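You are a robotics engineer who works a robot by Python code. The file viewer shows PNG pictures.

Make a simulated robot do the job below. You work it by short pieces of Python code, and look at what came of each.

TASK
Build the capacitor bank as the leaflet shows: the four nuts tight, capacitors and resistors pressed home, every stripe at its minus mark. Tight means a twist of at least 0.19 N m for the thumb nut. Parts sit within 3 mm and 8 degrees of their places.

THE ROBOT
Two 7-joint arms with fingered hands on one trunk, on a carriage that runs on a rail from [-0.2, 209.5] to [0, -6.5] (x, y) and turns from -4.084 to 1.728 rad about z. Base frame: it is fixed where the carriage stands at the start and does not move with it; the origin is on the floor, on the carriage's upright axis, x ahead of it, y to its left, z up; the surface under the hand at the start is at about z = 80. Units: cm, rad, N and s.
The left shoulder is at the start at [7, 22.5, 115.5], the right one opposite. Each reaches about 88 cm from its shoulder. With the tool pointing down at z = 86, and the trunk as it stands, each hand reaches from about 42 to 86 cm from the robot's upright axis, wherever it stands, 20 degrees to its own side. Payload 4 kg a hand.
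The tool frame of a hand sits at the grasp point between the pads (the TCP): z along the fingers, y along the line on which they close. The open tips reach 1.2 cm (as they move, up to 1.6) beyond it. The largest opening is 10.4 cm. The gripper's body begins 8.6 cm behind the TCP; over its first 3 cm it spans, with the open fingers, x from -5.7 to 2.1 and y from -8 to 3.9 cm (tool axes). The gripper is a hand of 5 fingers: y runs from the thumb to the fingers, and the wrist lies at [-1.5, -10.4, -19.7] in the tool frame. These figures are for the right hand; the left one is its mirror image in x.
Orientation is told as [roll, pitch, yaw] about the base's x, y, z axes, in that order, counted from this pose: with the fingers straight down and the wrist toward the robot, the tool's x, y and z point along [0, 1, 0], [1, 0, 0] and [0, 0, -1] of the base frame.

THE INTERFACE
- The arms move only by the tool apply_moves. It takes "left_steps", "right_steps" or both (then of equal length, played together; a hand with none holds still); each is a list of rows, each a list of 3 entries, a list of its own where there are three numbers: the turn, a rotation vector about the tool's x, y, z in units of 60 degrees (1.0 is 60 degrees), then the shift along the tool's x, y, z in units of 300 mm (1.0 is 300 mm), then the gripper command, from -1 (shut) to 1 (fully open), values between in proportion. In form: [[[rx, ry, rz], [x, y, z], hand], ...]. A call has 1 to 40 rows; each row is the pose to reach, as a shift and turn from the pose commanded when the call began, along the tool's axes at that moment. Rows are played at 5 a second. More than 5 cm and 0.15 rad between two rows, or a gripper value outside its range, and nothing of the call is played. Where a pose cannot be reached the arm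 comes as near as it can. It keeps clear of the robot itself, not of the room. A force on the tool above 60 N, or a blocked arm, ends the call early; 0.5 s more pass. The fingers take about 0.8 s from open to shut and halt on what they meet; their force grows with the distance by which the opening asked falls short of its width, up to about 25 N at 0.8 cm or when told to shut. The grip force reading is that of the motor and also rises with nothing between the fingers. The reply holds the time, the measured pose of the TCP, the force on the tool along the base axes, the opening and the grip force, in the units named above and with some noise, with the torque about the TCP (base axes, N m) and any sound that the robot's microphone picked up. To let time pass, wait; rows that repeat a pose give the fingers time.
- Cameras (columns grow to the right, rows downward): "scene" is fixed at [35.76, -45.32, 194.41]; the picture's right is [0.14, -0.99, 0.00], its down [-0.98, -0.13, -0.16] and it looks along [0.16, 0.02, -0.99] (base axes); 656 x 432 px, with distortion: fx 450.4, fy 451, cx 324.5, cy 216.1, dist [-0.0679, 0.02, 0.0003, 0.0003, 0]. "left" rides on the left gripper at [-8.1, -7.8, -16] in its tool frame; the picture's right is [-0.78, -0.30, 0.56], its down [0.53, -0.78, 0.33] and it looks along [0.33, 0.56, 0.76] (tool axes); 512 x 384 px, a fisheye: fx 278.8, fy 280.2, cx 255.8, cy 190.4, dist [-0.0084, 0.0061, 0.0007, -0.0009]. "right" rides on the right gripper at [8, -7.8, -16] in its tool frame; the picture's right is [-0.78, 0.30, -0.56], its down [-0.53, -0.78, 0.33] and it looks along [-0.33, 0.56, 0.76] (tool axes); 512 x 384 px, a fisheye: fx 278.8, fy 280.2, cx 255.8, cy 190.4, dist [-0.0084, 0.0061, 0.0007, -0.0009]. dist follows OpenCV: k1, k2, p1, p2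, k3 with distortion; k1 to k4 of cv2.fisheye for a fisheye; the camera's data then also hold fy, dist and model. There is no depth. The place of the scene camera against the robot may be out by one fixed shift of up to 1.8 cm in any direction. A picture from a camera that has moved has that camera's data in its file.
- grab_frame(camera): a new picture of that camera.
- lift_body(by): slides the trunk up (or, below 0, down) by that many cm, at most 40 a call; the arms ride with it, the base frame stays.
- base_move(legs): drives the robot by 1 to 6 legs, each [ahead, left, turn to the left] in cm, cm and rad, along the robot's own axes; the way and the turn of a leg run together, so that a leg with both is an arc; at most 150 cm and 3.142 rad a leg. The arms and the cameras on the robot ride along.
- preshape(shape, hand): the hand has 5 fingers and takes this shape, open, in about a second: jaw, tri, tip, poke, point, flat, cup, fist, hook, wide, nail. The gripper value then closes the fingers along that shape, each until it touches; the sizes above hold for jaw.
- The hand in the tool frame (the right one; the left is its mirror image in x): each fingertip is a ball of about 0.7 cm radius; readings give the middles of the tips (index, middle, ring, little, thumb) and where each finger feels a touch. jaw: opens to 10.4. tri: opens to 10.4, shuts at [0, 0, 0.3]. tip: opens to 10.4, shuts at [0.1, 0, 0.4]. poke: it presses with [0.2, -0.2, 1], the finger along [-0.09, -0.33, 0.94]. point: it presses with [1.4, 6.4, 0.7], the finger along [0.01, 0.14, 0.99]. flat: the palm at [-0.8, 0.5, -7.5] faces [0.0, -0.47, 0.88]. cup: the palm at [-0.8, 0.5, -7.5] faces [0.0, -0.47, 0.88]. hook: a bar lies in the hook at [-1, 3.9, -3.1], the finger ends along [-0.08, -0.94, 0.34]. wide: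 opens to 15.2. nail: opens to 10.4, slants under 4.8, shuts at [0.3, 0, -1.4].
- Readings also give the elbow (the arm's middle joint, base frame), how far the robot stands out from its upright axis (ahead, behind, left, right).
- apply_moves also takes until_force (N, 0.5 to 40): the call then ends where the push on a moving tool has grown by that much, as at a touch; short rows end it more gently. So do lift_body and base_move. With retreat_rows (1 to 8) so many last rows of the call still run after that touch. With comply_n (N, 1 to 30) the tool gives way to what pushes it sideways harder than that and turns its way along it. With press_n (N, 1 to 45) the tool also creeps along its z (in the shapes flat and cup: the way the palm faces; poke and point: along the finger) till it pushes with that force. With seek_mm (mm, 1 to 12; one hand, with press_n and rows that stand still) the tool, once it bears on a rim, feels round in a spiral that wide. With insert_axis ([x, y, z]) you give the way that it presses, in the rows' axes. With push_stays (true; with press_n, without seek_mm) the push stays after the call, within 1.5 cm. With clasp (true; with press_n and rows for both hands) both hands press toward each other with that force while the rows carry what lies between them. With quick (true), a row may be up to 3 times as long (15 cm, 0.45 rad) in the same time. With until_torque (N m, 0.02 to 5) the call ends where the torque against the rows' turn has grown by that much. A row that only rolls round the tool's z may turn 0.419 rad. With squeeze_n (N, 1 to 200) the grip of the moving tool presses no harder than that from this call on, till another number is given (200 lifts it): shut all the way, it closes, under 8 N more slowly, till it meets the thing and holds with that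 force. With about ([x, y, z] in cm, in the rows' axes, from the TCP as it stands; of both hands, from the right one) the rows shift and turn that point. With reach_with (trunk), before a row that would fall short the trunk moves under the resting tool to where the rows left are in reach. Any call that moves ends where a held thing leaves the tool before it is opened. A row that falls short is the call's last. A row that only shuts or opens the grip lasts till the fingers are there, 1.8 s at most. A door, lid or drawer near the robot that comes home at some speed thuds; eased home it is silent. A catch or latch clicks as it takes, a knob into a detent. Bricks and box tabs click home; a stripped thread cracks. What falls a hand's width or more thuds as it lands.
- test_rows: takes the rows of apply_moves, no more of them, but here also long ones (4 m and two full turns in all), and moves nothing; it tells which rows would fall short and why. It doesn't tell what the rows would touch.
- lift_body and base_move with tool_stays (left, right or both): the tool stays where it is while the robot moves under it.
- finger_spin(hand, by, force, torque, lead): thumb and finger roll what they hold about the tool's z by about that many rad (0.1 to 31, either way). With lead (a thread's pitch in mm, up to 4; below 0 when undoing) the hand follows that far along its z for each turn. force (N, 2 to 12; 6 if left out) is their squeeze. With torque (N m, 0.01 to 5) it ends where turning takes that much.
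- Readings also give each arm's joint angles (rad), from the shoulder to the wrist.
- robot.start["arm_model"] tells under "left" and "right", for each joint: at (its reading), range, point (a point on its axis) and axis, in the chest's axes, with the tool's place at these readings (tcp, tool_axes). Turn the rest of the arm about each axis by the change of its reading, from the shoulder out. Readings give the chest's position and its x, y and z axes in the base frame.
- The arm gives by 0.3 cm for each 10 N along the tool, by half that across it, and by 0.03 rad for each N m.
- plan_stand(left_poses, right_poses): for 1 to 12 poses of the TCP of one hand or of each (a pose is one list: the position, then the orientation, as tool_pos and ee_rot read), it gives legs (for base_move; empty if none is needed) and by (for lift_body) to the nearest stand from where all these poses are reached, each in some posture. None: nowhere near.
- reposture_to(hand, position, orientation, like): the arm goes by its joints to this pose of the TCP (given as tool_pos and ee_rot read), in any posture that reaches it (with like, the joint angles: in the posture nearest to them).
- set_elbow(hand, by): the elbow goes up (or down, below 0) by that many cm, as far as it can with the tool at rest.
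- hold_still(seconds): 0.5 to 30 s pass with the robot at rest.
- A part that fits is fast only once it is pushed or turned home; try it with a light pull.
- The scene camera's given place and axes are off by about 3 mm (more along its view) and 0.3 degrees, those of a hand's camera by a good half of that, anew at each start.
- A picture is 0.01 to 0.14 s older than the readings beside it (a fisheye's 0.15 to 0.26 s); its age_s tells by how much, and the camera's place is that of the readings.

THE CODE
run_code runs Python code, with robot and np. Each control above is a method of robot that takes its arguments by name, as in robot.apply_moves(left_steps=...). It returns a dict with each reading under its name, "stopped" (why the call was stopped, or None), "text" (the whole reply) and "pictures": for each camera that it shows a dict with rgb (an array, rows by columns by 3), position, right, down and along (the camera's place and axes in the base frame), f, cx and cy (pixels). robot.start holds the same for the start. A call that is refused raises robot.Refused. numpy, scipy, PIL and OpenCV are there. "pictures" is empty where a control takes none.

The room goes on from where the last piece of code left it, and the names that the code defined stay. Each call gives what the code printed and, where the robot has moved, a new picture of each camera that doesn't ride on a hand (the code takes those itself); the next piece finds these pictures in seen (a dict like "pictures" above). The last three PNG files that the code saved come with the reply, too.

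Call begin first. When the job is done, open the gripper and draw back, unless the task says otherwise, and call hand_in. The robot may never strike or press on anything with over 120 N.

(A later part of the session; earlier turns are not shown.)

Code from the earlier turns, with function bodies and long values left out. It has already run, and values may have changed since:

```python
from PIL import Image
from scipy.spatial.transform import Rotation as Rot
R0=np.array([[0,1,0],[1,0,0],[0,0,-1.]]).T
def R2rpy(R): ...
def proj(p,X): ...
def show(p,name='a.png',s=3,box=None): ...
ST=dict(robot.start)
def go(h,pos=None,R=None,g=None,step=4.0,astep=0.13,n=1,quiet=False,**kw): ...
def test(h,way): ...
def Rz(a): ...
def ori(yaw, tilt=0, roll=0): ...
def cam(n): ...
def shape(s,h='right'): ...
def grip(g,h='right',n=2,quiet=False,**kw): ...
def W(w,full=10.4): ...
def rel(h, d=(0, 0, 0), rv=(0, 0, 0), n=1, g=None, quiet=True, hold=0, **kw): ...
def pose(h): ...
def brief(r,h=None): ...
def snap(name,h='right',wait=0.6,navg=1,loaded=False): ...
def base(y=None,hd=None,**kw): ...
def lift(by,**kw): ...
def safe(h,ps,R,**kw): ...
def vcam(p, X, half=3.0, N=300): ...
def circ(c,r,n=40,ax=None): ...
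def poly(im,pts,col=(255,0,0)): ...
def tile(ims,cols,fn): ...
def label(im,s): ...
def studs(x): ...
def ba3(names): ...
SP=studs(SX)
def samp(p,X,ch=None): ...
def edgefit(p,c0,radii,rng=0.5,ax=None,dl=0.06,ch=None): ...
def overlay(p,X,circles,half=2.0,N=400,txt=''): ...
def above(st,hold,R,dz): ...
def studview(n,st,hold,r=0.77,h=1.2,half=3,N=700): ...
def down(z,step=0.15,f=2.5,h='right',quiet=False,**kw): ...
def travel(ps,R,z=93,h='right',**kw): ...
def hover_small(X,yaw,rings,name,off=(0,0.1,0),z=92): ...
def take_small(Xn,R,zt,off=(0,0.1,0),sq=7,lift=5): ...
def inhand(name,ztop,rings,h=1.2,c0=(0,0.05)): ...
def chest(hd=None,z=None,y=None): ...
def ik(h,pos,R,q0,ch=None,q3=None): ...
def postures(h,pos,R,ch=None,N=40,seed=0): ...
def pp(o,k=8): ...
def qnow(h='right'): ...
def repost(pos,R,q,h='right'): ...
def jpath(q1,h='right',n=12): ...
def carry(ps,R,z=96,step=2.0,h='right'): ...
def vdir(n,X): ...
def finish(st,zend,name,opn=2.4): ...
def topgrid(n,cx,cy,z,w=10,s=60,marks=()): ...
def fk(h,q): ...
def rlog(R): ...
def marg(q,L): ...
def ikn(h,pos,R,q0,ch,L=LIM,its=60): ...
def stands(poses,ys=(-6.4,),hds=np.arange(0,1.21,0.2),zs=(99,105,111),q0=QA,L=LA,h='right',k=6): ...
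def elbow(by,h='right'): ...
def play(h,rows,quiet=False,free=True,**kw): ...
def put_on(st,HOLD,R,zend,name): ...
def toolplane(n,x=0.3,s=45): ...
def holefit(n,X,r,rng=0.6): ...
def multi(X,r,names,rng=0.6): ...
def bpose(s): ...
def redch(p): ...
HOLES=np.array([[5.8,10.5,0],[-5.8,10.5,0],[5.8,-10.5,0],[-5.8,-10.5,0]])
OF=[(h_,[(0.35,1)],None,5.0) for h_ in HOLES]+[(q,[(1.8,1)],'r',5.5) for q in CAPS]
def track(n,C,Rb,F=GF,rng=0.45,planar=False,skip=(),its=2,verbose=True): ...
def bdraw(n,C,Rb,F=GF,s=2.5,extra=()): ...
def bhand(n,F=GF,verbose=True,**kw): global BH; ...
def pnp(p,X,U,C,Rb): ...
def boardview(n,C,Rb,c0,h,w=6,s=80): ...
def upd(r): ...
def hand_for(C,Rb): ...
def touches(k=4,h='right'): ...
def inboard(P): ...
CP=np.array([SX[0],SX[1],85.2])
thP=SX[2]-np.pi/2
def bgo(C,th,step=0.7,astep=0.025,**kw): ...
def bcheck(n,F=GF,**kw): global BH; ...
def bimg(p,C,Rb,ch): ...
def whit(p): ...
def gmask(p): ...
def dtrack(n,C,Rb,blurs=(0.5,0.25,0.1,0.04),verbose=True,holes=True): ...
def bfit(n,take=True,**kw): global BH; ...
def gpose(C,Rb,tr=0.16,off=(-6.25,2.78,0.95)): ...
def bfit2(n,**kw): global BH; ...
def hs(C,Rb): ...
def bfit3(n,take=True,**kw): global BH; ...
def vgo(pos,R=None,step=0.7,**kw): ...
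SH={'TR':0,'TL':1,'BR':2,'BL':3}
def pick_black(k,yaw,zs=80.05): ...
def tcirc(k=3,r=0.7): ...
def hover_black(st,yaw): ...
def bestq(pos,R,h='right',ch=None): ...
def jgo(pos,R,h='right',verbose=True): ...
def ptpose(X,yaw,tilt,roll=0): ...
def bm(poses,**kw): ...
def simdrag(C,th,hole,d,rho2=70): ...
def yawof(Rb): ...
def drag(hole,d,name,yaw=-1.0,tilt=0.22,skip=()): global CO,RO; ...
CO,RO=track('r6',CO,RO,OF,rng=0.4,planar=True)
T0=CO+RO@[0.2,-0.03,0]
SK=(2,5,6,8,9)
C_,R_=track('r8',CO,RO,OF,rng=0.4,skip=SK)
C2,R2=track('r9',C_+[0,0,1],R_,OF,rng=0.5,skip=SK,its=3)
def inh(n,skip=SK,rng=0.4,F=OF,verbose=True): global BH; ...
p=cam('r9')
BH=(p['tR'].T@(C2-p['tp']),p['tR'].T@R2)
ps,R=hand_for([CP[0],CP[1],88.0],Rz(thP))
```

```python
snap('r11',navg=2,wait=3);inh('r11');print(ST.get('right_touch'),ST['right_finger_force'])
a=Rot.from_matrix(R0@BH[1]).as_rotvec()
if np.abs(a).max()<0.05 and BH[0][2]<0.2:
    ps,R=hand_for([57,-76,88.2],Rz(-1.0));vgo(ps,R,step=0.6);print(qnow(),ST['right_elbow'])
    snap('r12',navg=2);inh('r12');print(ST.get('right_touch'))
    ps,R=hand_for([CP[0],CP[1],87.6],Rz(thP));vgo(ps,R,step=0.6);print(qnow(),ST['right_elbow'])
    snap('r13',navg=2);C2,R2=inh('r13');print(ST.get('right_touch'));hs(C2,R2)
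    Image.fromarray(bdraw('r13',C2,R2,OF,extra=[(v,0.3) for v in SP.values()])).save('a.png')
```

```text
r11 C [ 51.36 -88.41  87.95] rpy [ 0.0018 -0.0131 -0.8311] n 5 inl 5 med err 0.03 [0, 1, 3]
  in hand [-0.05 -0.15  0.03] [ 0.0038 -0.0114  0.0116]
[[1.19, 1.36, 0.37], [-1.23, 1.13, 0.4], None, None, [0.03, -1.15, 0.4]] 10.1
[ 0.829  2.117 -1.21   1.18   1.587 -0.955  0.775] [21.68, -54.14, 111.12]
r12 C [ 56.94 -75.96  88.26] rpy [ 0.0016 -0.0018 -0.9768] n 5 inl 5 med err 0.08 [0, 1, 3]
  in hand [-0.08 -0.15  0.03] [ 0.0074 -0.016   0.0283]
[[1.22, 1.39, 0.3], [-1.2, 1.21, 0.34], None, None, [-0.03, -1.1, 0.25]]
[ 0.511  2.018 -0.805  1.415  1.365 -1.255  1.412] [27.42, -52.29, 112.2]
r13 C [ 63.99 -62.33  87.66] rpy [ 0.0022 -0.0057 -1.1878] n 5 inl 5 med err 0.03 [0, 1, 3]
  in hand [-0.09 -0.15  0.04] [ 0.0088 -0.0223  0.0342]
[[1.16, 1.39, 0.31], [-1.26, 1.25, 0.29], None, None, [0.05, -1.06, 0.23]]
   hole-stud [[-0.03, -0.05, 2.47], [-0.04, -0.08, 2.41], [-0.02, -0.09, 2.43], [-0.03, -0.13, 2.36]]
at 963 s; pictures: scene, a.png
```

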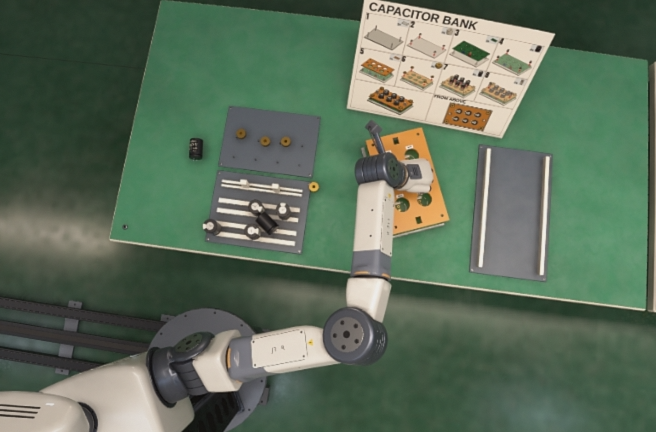

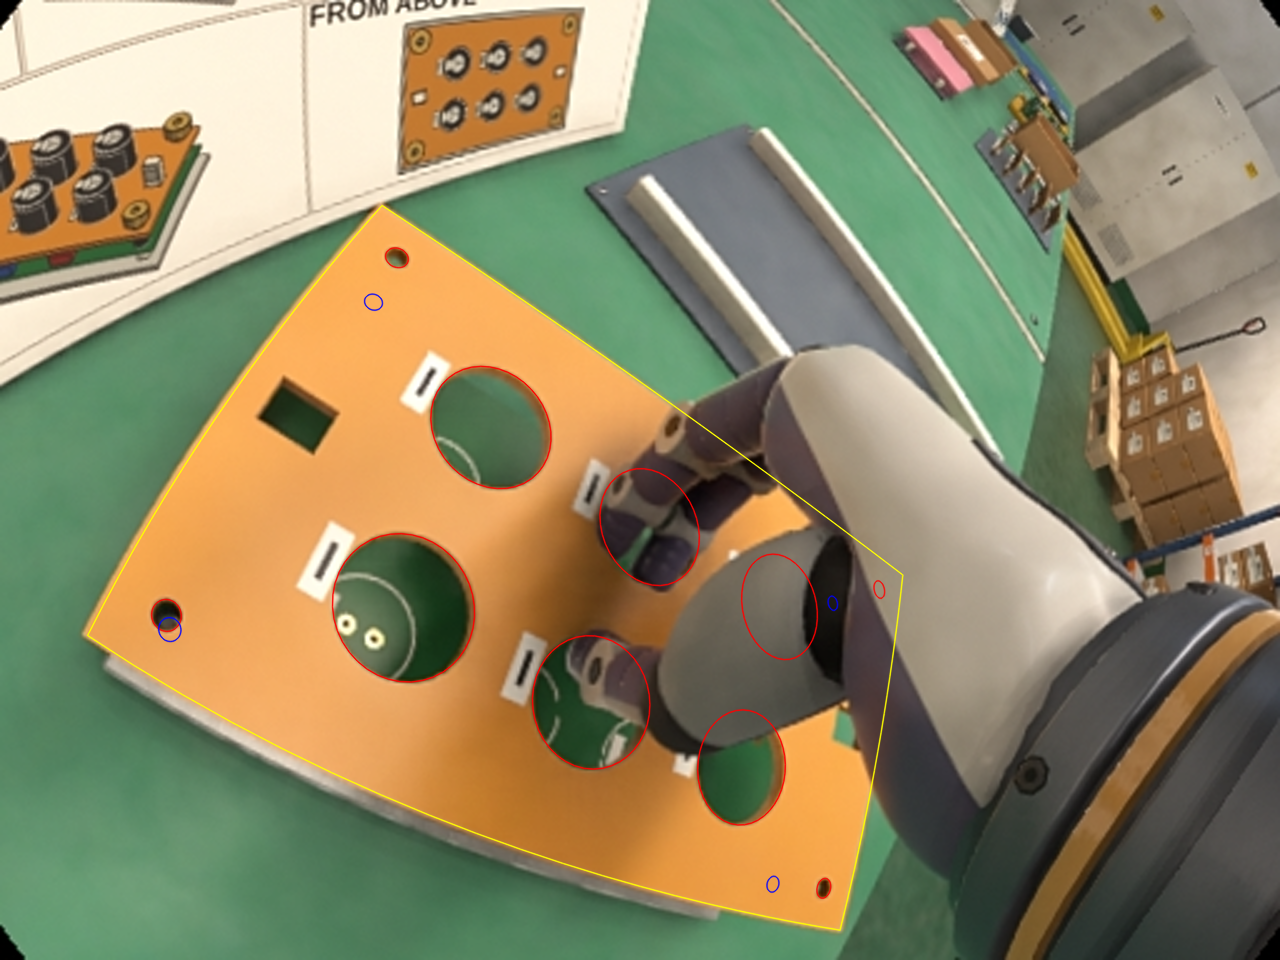

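```python
ps,R=hand_for([CP[0]-0.02,CP[1]-0.02,85.85],Rz(thP));vgo(ps,R,step=0.3,until_force=2.5)
snap('r14',navg=3);C2,R2=inh('r14');hs(C2,R2)
p=cam('r14')
ims=[overlay(p,C2+R2@HOLES[i],[(C2+R2@HOLES[i],0.35),(SP[k],0.3,(0,0,255))],1.0,400,k) for i,k in ((0,'TR'),(1,'TL'),(3,'BL'))]
tile(ims,3,'a.png')
```

```text
r14 C [ 64.04 -62.27  85.83] rpy [ 0.0039  0.0158 -1.1961] n 5 inl 5 med err 0.07 [0, 1, 3]
  in hand [-0.07 -0.14  0.02] [ 0.0138 -0.007   0.027 ]
   hole-stud [[0.01, -0.08, 0.54], [0.09, -0.08, 0.72], [-0.05, 0.04, 0.45], [0.03, 0.04, 0.64]]
at 966 s; pictures: scene, a.png
```

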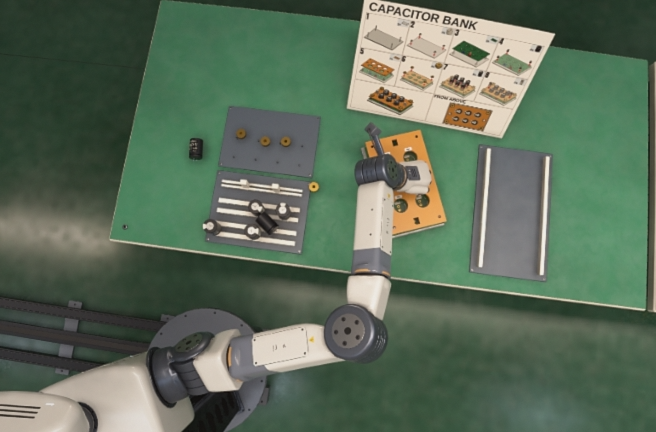

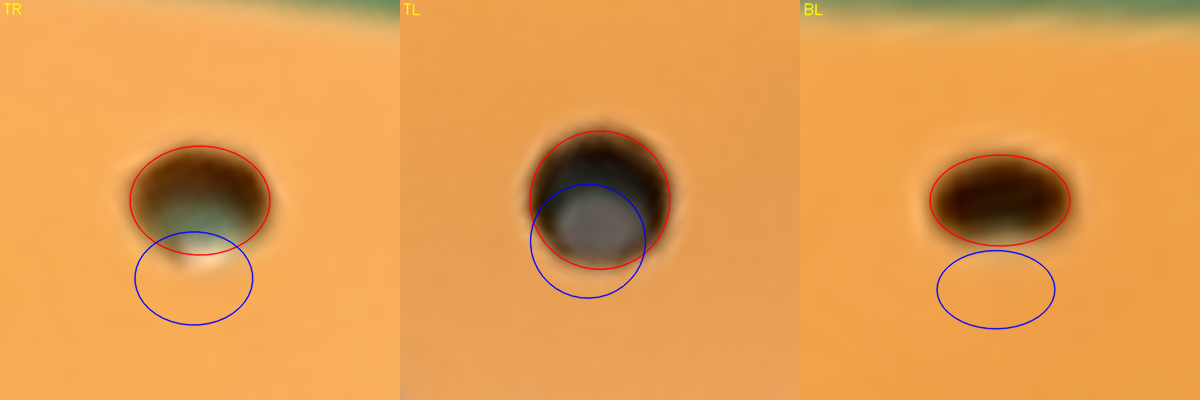

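```python
rel('right',(0,0,0),rv=(-0.002,-0.008,0.003),n=1)
r=rel('right',(0,0,-1.3),n=20,until_force=2.5,quiet=False)
snap('r15',navg=2,loaded=True);C2,R2=inh('r15',skip=(0,1,2,3,5,8)) if False else inh('r15',F=[(f,[(r_[0][0],0)],c_,s_) if i<4 else (f,r_,c_,s_) for i,(f,r_,c_,s_) in enumerate(OF)]);hs(C2,R2)
p=cam('r15')
ims=[overlay(p,C2+R2@HOLES[i],[(C2+R2@HOLES[i],0.35),(SP[k],0.3,(0,0,255))],1.5,400,k) for i,k in ((0,'TR'),(1,'TL'),(3,'BL'))]
tile(ims,3,'a.png')
```

```text
t=970.8 | r [64.24, -62.29, 84.6] [-0.002, 0.02, -1.222] F[-0.9, -0.1, -1.2] T[-0.02, -0.02, 0.02] w2.07 g10.4  {'right_touch': [[1.2, 1.36, 0.28], [-1.22, 1.18, 0.27], None, None, [0.0, -1.1, 0.2]]}
r15 C [ 64.09 -62.2   84.5 ] rpy [-0.0019  0.0106 -1.1952] n 5 inl 5 med err 0.05 [0, 1, 3]
  in hand [-0.07 -0.13  0.02] [ 0.0003 -0.0118  0.0263]
   hole-stud [[0.07, -0.01, -0.83], [0.14, -0.01, -0.7], [0.02, 0.09, -0.79], [0.09, 0.09, -0.66]]
at 971 s; pictures: scene, a.png
```

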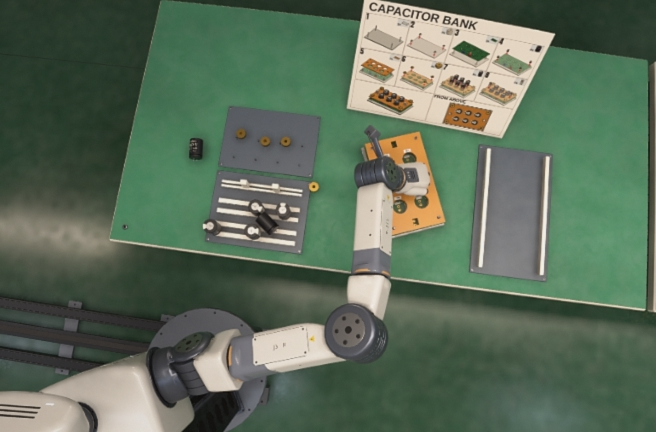

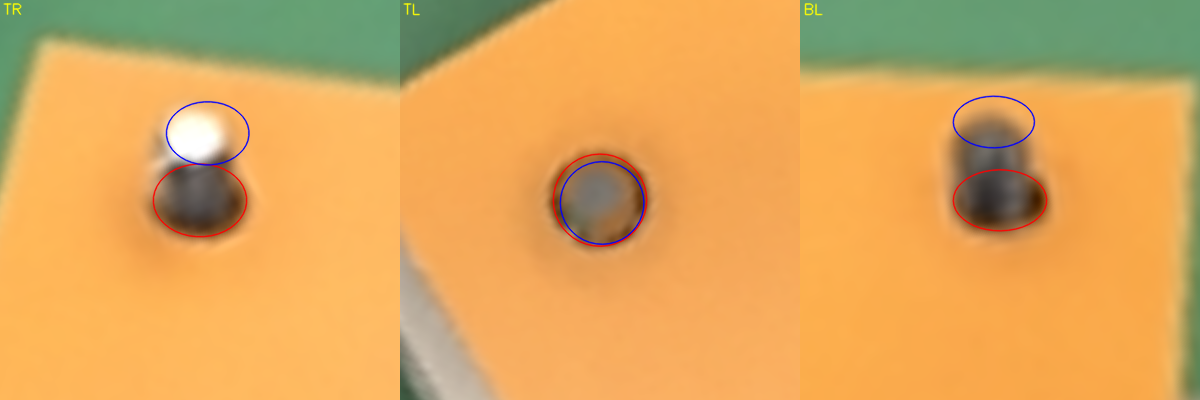

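```python
r=rel('right',(-0.03,0,-0.8),n=14,until_force=3,quiet=False)
grip(W(3.7),n=4)
rel('right',(0,0,6),n=12,until_force=3,quiet=False)
OF0=[(f,[(r_[0][0],0)],c_,3.5) if i<4 else (f,r_,c_,s_) for i,(f,r_,c_,s_) in enumerate(OF)]
vgo([62,-64,94],ori(-0.9),1.0)
snap('r16',navg=3);C2,R2=track('r16',[64.05,-62.25,84.0],Rz(thP),OF0,rng=0.4,its=3);hs(C2,R2)
Image.fromarray(bdraw('r16',C2,R2,OF,extra=[(v,0.3) for v in SP.values()])).save('a.png')
```

```text
t=973.6 STOP: stopped in row 8 (right hand): the force on the tool changed by as much as was asked; the commanded pose now lies on the row's line, as far along as the tool got | r [64.06, -62.29, 84.86] [0.008, 0.031, -1.23] F[-8.2, 2.2, 17.6] T[1.55, -0.34, -0.75] w1.68 g9.6  {'right_touch': [[1.16, 1.36, 0.9], [-0.81, 0.94, 0.54], None, None, [-0.39, -0.89, 0.8]]}
w 3.87 f 0.1 [[0.8, 2.59, 0.37], [-0.97, 2.63, 0.41], [-2.51, -0.7, -5.49], [-3.6, -0.76, -6.21], [-0.04, -2.61, 0.34]] [0.3, 0.4, -0.8] {}
t=979.5 | r [64.05, -62.12, 90.57] [0.002, 0.017, -1.214] F[-0.4, -0.5, 0.3] T[-0.01, 0.0, 0.01] w3.87 g0.1  
r16 C [ 63.98 -62.31  84.45] rpy [-0.0062  0.0001 -1.1959] n 8 inl 8 med err 0.16 [0, 1, 3]
   hole-stud [[-0.04, -0.12, -0.85], [0.03, -0.12, -0.85], [-0.1, -0.01, -0.72], [-0.02, -0.01, -0.72]]
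at 982 s; pictures: scene, a.png
```

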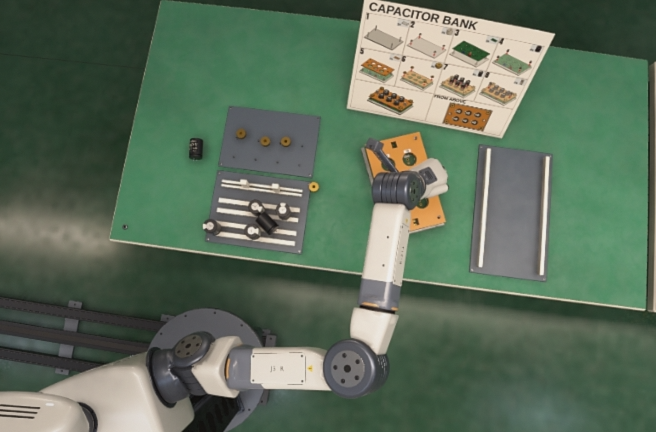

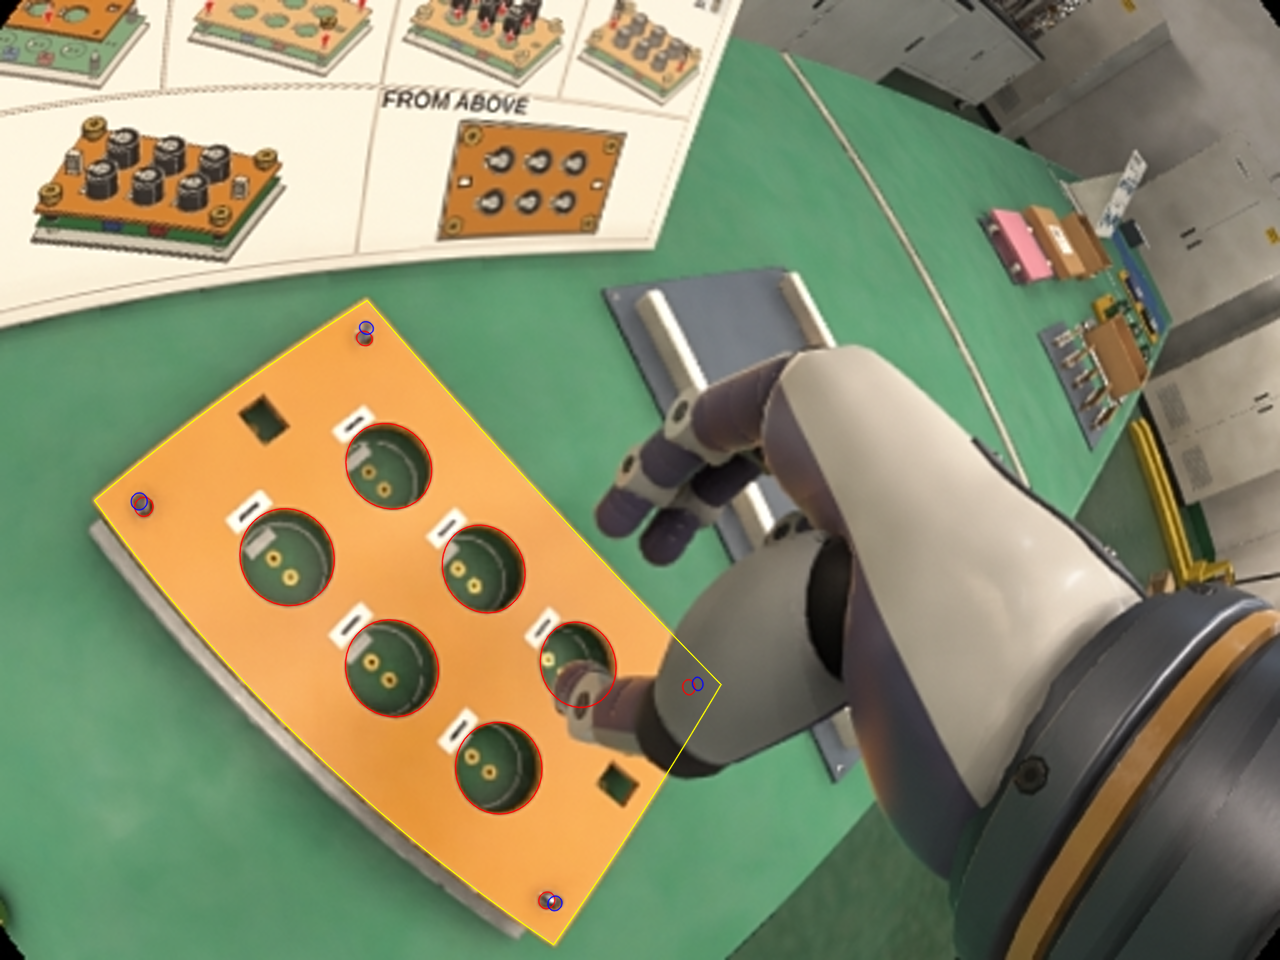

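```python
grip(W(0.6),n=3)
Rb=Rz(thP);R=ori(-0.9)
def feel(X,R,z0,z1,f=3,off=(0,-0.8,0)):
    T0=np.array([X[0],X[1],0])-R@np.array(off)
    vgo([T0[0],T0[1],z0+2.0],R,1.0);vgo([T0[0],T0[1],z0],R,0.5,until_force=3)
    r=down(z1,0.06,f,quiet=True);r=upd(robot.hold_still(seconds=0.6))
    print(np.round(X[:2],1),bool(r['stopped']),ST['right_tool_pos'],ST['right_contact_force'],ST.get('right_touch'))
    rel('right',(0,0,z0+2-pose('right')[0][2]),n=4)
for a,b in ((-5.6,7),(5.6,7),(5.6,-7),(-5.6,-7)):
    feel(CP+Rb@[a,b,0],R,86.1,84.9)
```

```text
w 0.64 f 0.1 [[0.7, 0.71, 0.35], [-0.89, 0.69, 0.29], [-2.47, -0.77, -5.69], [-3.72, -0.72, -6.38], [0.1, -0.56, 0.11]] [0.8, -0.2, -1.0] {}
t=990.6 STOP: stopped in row 12 (right hand): the force on the tool changed by as much as was asked; the commanded pose now lies on the row's line, as far along as the tool got | r [68.95, -54.93, 85.45] [0.003, 0.001, -0.897] F[-0.1, 0.2, 0.4] T[0.02, -0.02, 0.02] w0.73 g0.2  {'right_touch': [None, None, None, None, [0.33, -1.35, 1.28]]}
[ 68.4 -54.4] False [68.95, -54.93, 85.45] [-0.6, 0.7, -0.3] [None, None, None, None, [0.33, -1.54, 1.19]]
t=1000.5 STOP: stopped in row 16 (right hand): the force on the tool changed by as much as was asked; the commanded pose now lies on the row's line, as far along as the tool got | r [73.06, -65.42, 85.57] [-0.003, -0.003, -0.897] F[0.0, -0.4, 1.6] T[0.02, -0.03, -0.01] w0.77 g0.0  {'right_touch': [None, None, None, None, [0.33, -1.43, 1.26]]}
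[ 72.6 -64.8] False [73.07, -65.42, 85.57] [-0.1, -0.2, -0.1] [None, None, None, None, [0.28, -1.47, 1.26]]
t=1009.8 STOP: stopped in row 13 (right hand): the force on the tool changed by as much as was asked; the commanded pose now lies on the row's line, as far along as the tool got | r [60.08, -70.74, 85.47] [0.001, 0.003, -0.899] F[-0.2, 0.2, 0.5] T[0.05, -0.02, -0.05] w0.76 g0.0  {'right_touch': [None, None, None, None, [0.4, -1.42, 1.19]]}
[ 59.6 -70. ] False [60.16, -70.76, 85.61] [0.4, 0.2, 1.3] None
t=1018.9 STOP: stopped in row 13 (right hand): the force on the tool changed by as much as was asked; the commanded pose now lies on the row's line, as far along as the tool got | r [55.91, -60.04, 85.48] [0.002, 0.001, -0.907] F[-0.2, -1.0, 0.0] T[0.03, 0.0, 0.03] w0.76 g0.1  {'right_touch': [None, None, None, None, [0.37, -1.39, 1.14]]}
[ 55.4 -59.6] False [55.91, -60.04, 85.48] [0.1, -0.2, 0.1] [None, None, None, None, [0.36, -1.39, 1.21]]
at 1021 s; pictures: scene
```

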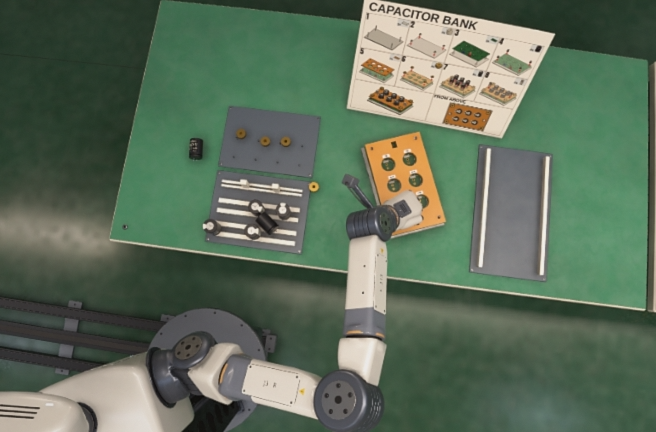

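```python
ZO=84.25
vgo(pose('right')[0]*[1,1,0]+[0,0,92],step=1.2)
lift(105.5-chest()[0][2])
shape('tip');grip(W(4.2),n=3)
jgo([61,-40,95],ori(-0.6))
snap('u1',navg=2)
vgo([61,-41,89],ori(-0.6),0.8)
snap('u2',navg=3)
show(cam('u2'),'a.png',2.5)
NP={'n1':np.array([71.96,-18.8,82.1]),'n2':np.array([70.65,-25.35,82.1]),'n3':np.array([71.3,-30.7,82.1]),'n4':np.array([60.5,-39.55,81.5])}
tile([vcam(cam('u2'),NP[k]-[0,0,0.6],2.5,450)[0] for k in ('n4','n3','n2')],3,'b.png')
```

```text
t=1023.1 | l [22.1, 47.05, 107.81] [0.0, 0.001, 0.799] F[-0.2, -0.1, 0.2] T[-0.03, 0.01, -0.02] w10.38 g0.0 | r [55.96, -60.2, 97.59] [0.003, 0.0, -0.906] F[-0.4, 0.7, 0.3] T[0.03, -0.01, -0.02] w0.76 g0.1  
[0.05, -6.38, 105.44]
tip 9.35 [[0.11, 5.69, 0.28], [-0.93, -0.42, -4.6], [-2.45, -0.82, -5.5], [-3.66, -0.79, -6.11], [-0.06, -5.87, 0.15]]
w 4.15 f 0.0 [[-0.01, 2.64, 0.45], [-0.92, -0.31, -4.74], [-2.44, -0.67, -5.55], [-3.63, -0.83, -6.2], [-0.06, -2.81, 0.28]] [0.4, 1.2, -0.4] {}
jgo None [60.87, -40.09, 94.96] [ 0.529  2.135 -0.632  2.042  1.339 -1.169  1.422] [24.71, -51.86, 121.57]
at 1031 s; pictures: scene, a.png, b.png
```

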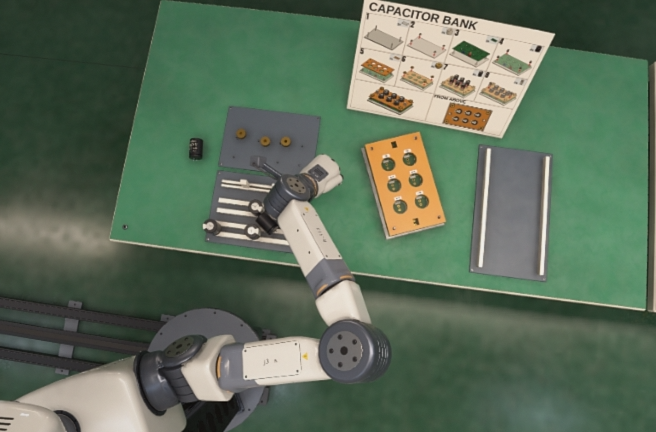

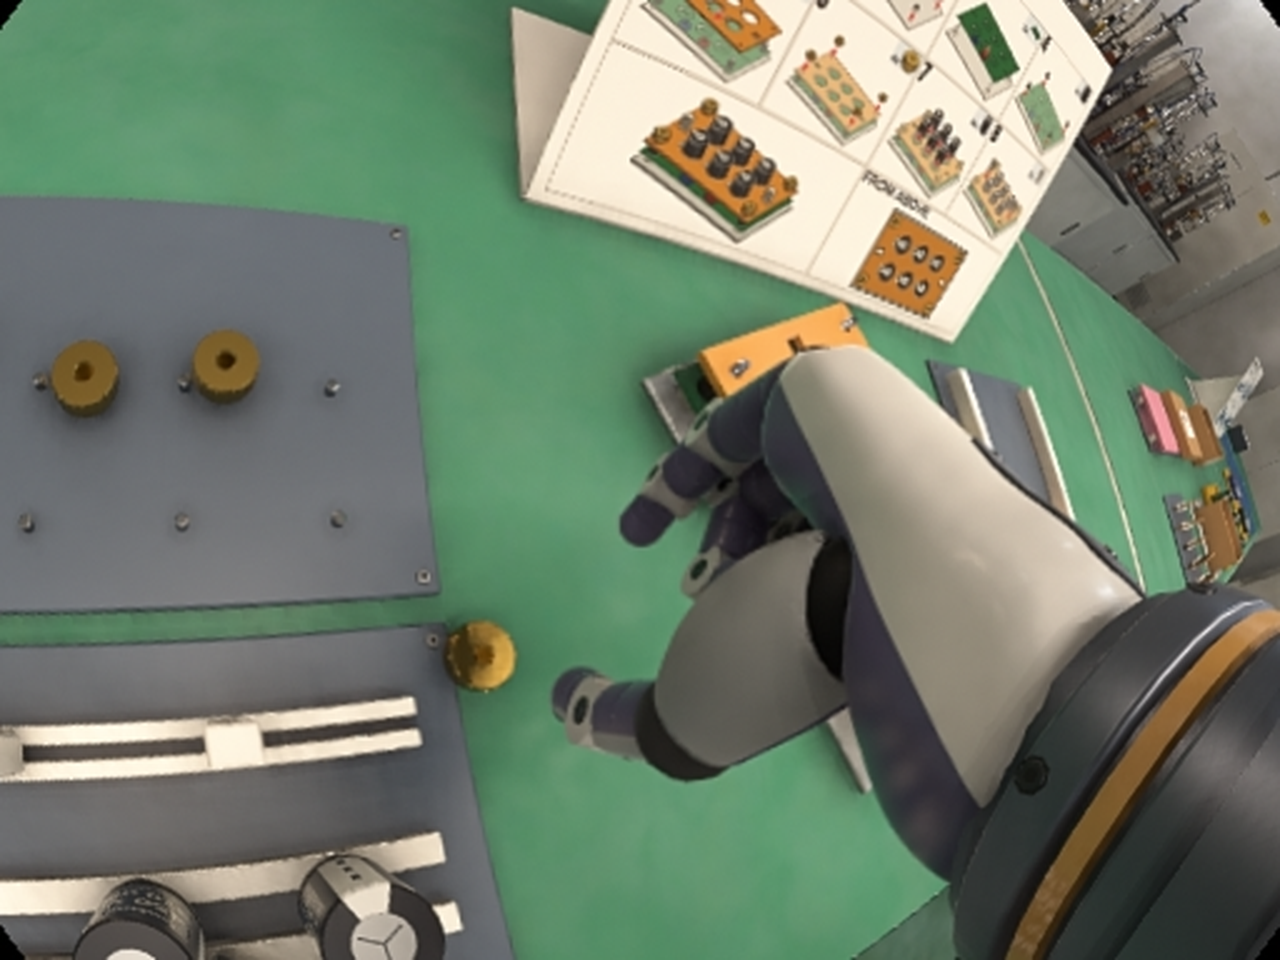

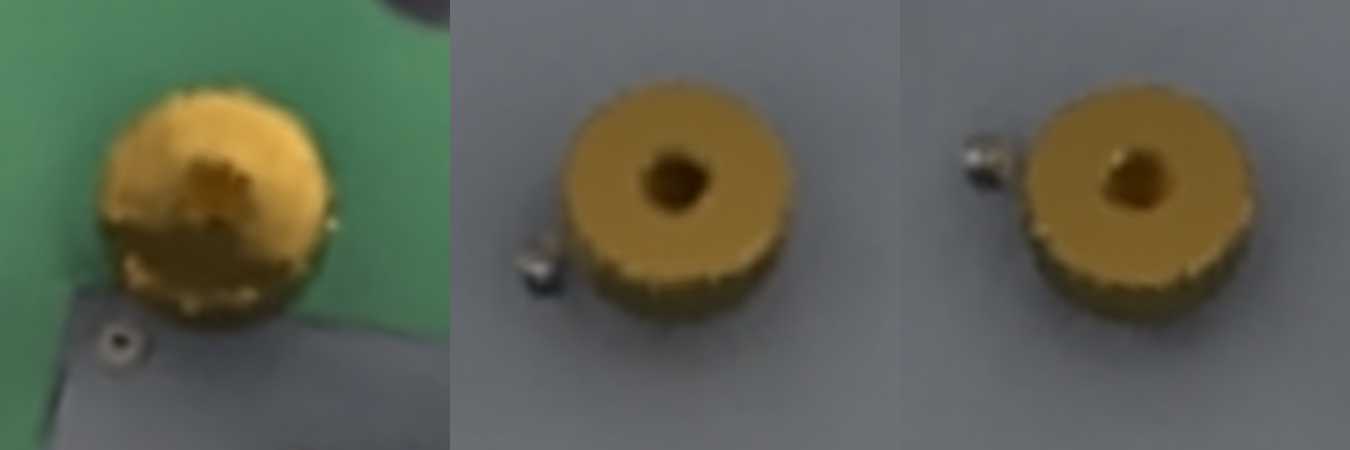

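```python
vgo([61.5,-41.5,85.5],ori(-0.6),0.7)
snap('u3',navg=4)
vgo([61.5,-41.5,93],ori(-0.6),1.0)
jgo([62,-46,93],ori(-1.3));snap('u4',navg=4)
jgo([64,-36,93],ori(0.1,0.3));snap('u5',navg=4)
tile([vcam(cam(n),NP['n4']-[0,0,0.6],2.0,450)[0] for n in ('u1','u3','u4','u5')],4,'a.png')
show(cam('r16'),'b.png',10,box=(0,30,130,110))
```

```text
jgo None [61.98, -45.99, 92.96] [ 0.169  2.138 -0.473  1.826  1.438 -1.407  1.953] [30.02, -48.66, 123.01]
jgo None [64.13, -36.07, 92.91] [ 0.824  2.122 -1.031  2.124  1.021 -0.536  1.016] [21.5, -54.46, 117.61]
at 1041 s; pictures: scene, a.png, b.png
```

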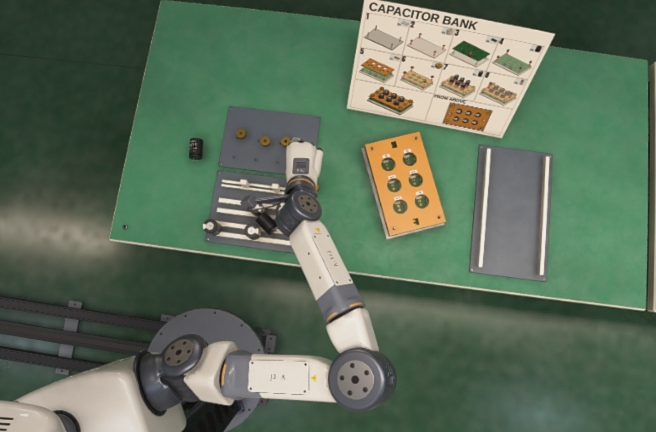

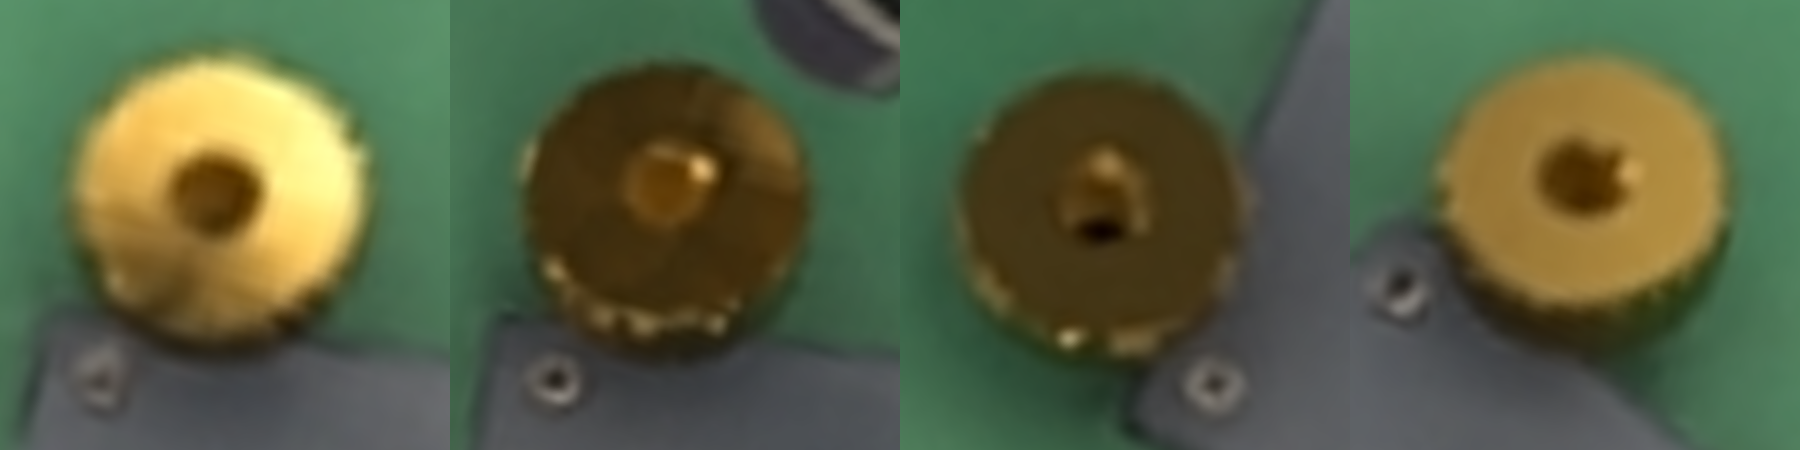

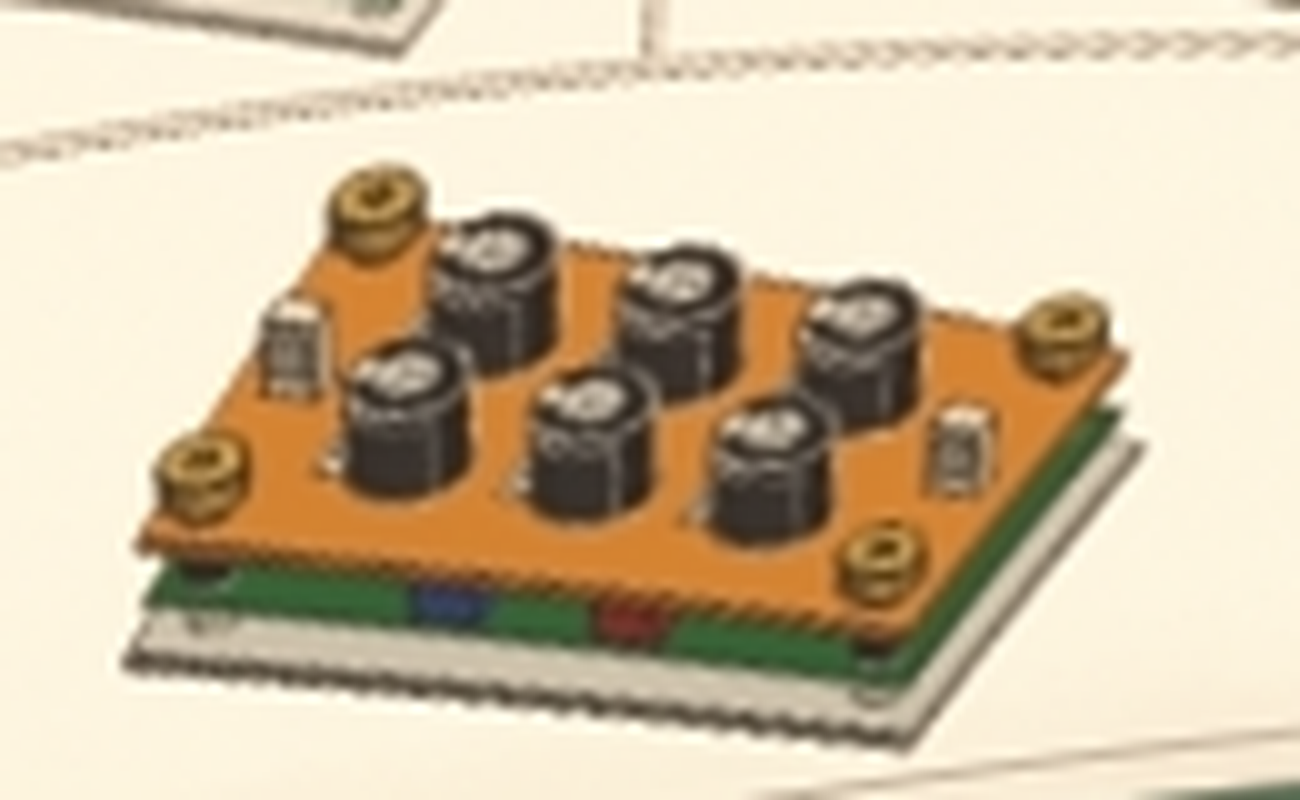

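```python
NR=[(0.36,0),(1.2,0)]
for k in ('n4','n3','n2','n1'):
    obs=[];ims=[]
    for n in ('u1','u2','u3','u4','u5'):
        p=cam(n);uv=proj(p,NP[k])
        if not(20<uv[0]<490 and 20<uv[1]<365): continue
        X,s=edgefit(p,NP[k],NR,0.5);print(k,n,X.round(2),round(s,1),(p['position']-X).round(0));obs.append((n,X,s))
    if k in('n4','n3'): tile([overlay(cam(n),X,[(X,0.36),(X,1.2)],2,350) for n,X,s in obs],5,'a.png' if k=='n4' else 'b.png')
```

```text
n4 u1 [ 60.57 -39.61  81.5 ] 13.5 [-2. 11. 30.]
n4 u2 [ 60.63 -39.72  81.5 ] 9.5 [-2. 10. 24.]
n4 u3 [ 60.56 -39.68  81.5 ] 9.2 [-1.  9. 20.]
n4 u4 [ 60.52 -39.76  81.5 ] 7.9 [ 7.  3. 28.]
n4 u5 [ 60.53 -39.68  81.5 ] 11.5 [-10.  10.  25.]
n3 u1 [ 71.47 -30.68  82.1 ] 10.4 [-12.   2.  29.]
n3 u2 [ 71.5  -30.73  82.1 ] 10.1 [-12.   1.  23.]
n3 u3 [ 71.41 -30.69  82.1 ] 10.5 [-12.   0.  20.]
n3 u5 [ 71.38 -30.71  82.1 ] 9.1 [-20.   1.  24.]
n2 u1 [ 70.82 -25.36  82.1 ] 9.4 [-12.  -4.  29.]
n2 u2 [ 70.87 -25.42  82.1 ] 9.3 [-12.  -5.  23.]
n2 u3 [ 70.8  -25.41  82.1 ] 9.8 [-11.  -5.  20.]
n2 u5 [ 70.75 -25.4   82.1 ] 8.5 [-20.  -4.  24.]
n1 u5 [ 72.   -18.77  82.1 ] 8.2 [-21. -11.  24.]
at 1041 s; pictures: a.png, b.png
```

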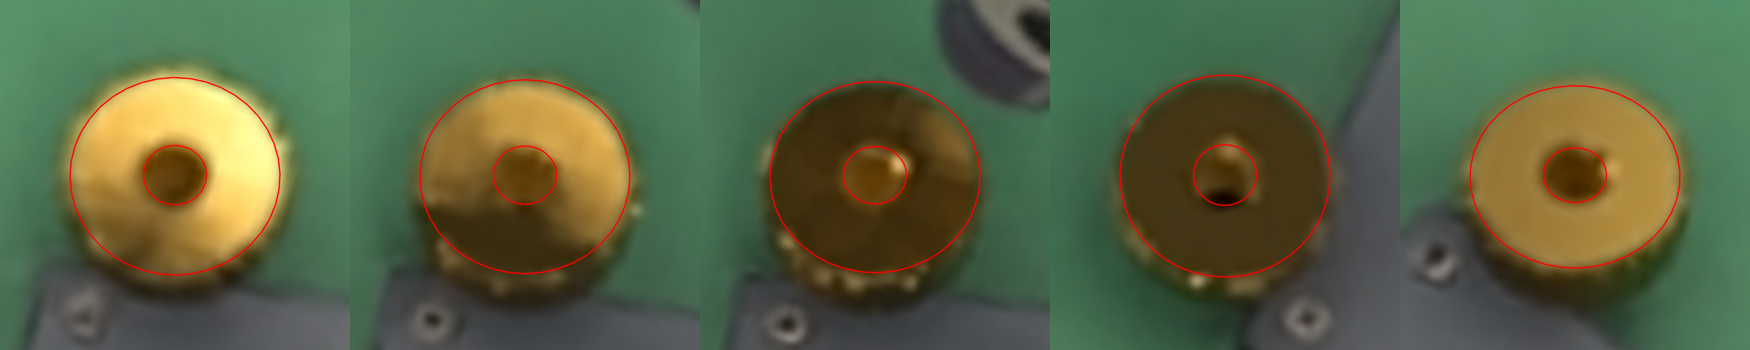

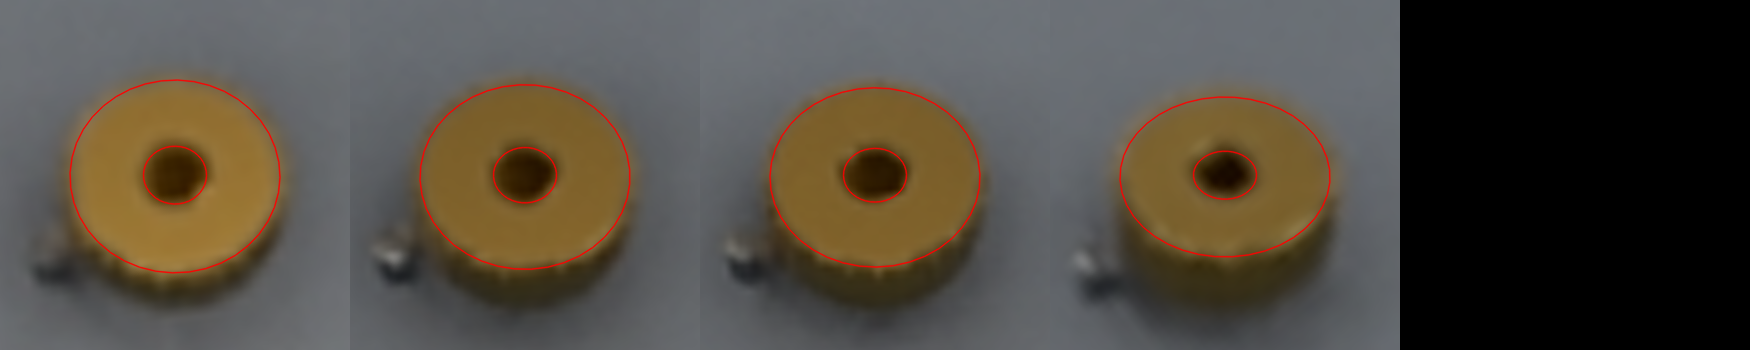

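```python
NR=[(0.35,0),(1.28,0)]
NP={'n1':np.array([72.1,-18.75,81.9]),'n2':np.array([70.9,-25.38,81.9]),'n3':np.array([71.55,-30.7,81.9]),'n4':np.array([60.56,-39.68,81.5])}
def pick_nut(k,yaw,sq=6,off=(0.0,-0.03,0)):
    X=NP[k].copy();R=ori(yaw);off=R@np.array(off)
    grip(W(3.9),quiet=True)
    jgo([X[0],X[1],93],R);vgo([X[0]-off[0],X[1]-off[1],X[2]+3.0],R)
    snap('v1',navg=2);Xn,s=edgefit(cam('v1'),X,NR,0.4);print(k,Xn.round(2),round(s,1),ST['right_fingertips'])
    im=overlay(cam('v1'),Xn,[(Xn,0.35),(Xn,1.28)],3,600)
    if s<6 or np.linalg.norm(Xn-X)>0.35: tile([im],1,'a.png');raise RuntimeError('not found')
    T0=Xn-off;vgo([T0[0],T0[1],X[2]+1.4],R,0.6);vgo([T0[0],T0[1],X[2]+0.0],R,0.25,until_force=2.5)
    grip(-1,n=3,squeeze_n=sq)
    if ST['right_finger_force']<2 or ST['right_gripper_width']<1.5: raise RuntimeError('no grip')
    vgo([T0[0],T0[1],X[2]+5],R,0.7);vgo([T0[0],T0[1],93],R,1.2)
    return im
def hover_nut(st,yaw):
    R=ori(yaw);H0=np.array([0,0.0,1.45])
    jgo([SP[st][0],SP[st][1],93],R);vgo(above(SP[st],H0,R,2.6),R)
    Hv,im=inhand('v2',0.0,NR,1.45,c0=(0,0));T=touches(3);print('touch mid',np.nanmean(T[[0,4]],0).round(2))
    HOLD=Hv.copy();S_=SP[st].copy()
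    try:
        C,Rb=track('v2',CO,RO,OF0,rng=0.3,planar=True,skip=(0,1,2,3));S2=C+Rb@HOLES[SH[st]];d=(S2-S_)*[1,1,0];print('stud by plate',d.round(2))
    except Exception as e: print('no plate fit')
    return HOLD,R,S_,studview('v2',S_,HOLD,1.28,1.45,half=3.5,N=600)
CO,RO=np.array([64.0,-62.3,ZO]),Rz(thP)
im1=pick_nut('n4',-0.15)
HOLD,R,S_,im=hover_nut('TL',-0.6);tile([im1,im],2,'a.png')
```

```text
jgo None [60.6, -39.72, 92.99] [ 0.808  2.121 -0.904  2.049  1.396 -0.923  0.894] [21.46, -53.79, 117.65]
n4 [ 60.59 -39.63  81.5 ] 8.2 [[0.02, 2.57, 0.41], [-0.92, -0.31, -4.74], [-2.44, -0.67, -5.55], [-3.63, -0.83, -6.2], [-0.04, -2.8, 0.24]]
w 1.84 f 6.1 [[0.0, 1.61, 0.36], [-0.8, -0.42, -5.48], [-2.56, -0.71, -6.25], [-3.6, -0.68, -6.83], [0.03, -1.75, 0.34]] [-0.9, -0.3, 0.9] {'right_touch': [[0.15, 1.28, 0.45], None, None, None, [-0.07, -1.27, 0.29]]}
jgo None [71.59, -53.01, 93.12] [ 0.187  2.046 -0.588  1.435  1.557 -0.859  0.977] [30.83, -49.74, 119.87]
in hand [ 0.07 -0.04  0.  ] 9.6 [[0.09, 1.17, 0.36], None, None, None, [-0.16, -1.32, 0.29]]
touch mid [-0.02 -0.07  0.34]
v2 C [ 64.01 -62.37  84.25] rpy [-0.     -0.     -1.1923] n 3 inl 3 med err 0.17 []
stud by plate [ 0.03 -0.15 -0.  ]
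at 1061 s; pictures: scene, a.png
```

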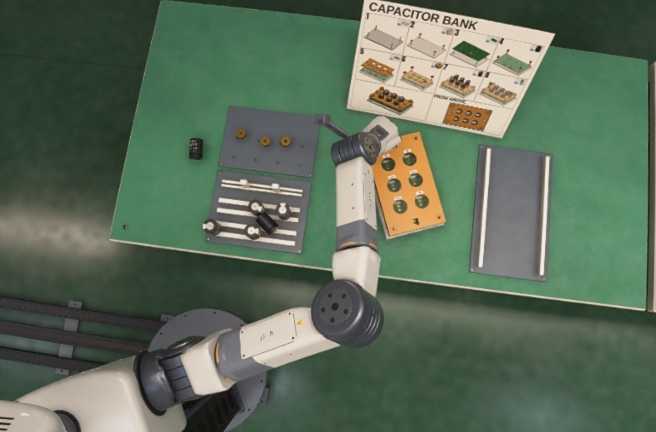

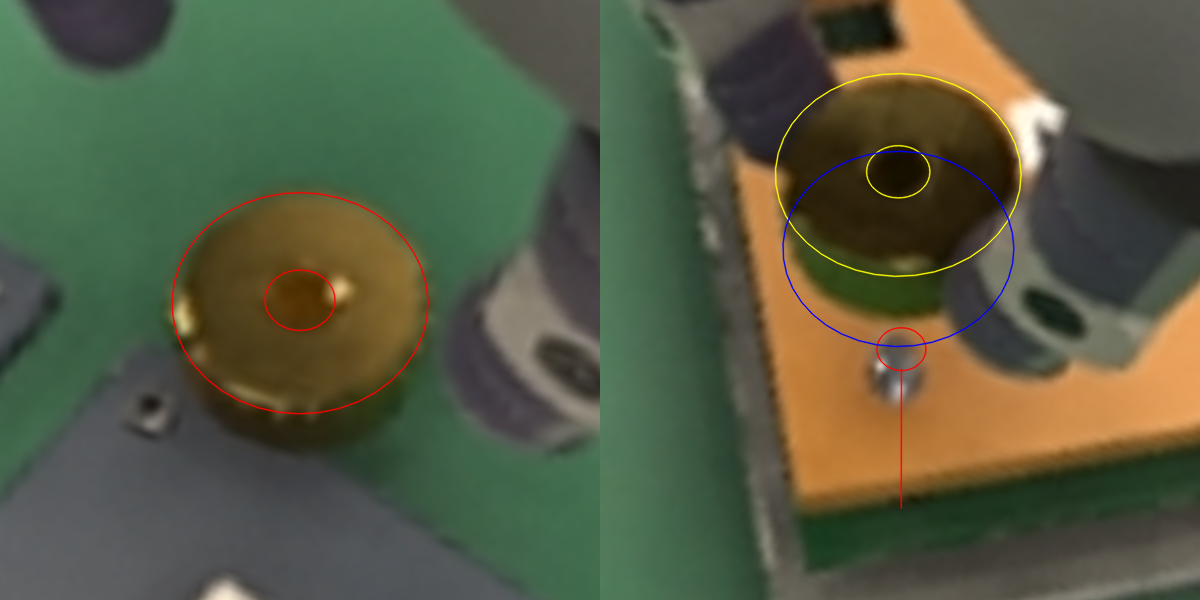

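```python
S_=SP['TL']+[0.0,-0.03,0]
go('right',above(S_,HOLD,R,0.5),R,step=0.5,quiet=True)
r=rel('right',(0,0,-1.2),n=20,until_force=2,quiet=False)
snap('v3',loaded=True,navg=2);p=cam('v3');print(p['tp'],above(S_,HOLD,R,0))
tile([studview('v3',S_,HOLD,1.28,1.45,half=3.5,N=600)],1,'a.png')
```

```text
t=1066.0 STOP: stopped in row 15 (right hand): the force on the tool changed by as much as was asked; the commanded pose now lies on the row's line, as far along as the tool got | r [71.65, -53.19, 86.31] [0.006, 0.006, -0.6] F[0.4, 0.8, -1.0] T[0.0, 0.04, 0.02] w2.01 g2.5  {'right_touch': [[0.11, 1.21, 0.36], None, None, None, [0.01, -1.32, 0.3]]}
[ 71.71015474 -53.14970518  86.31224828] [ 71.58755226 -53.0582877   86.69002056]
at 1067 s; pictures: scene, a.png
```

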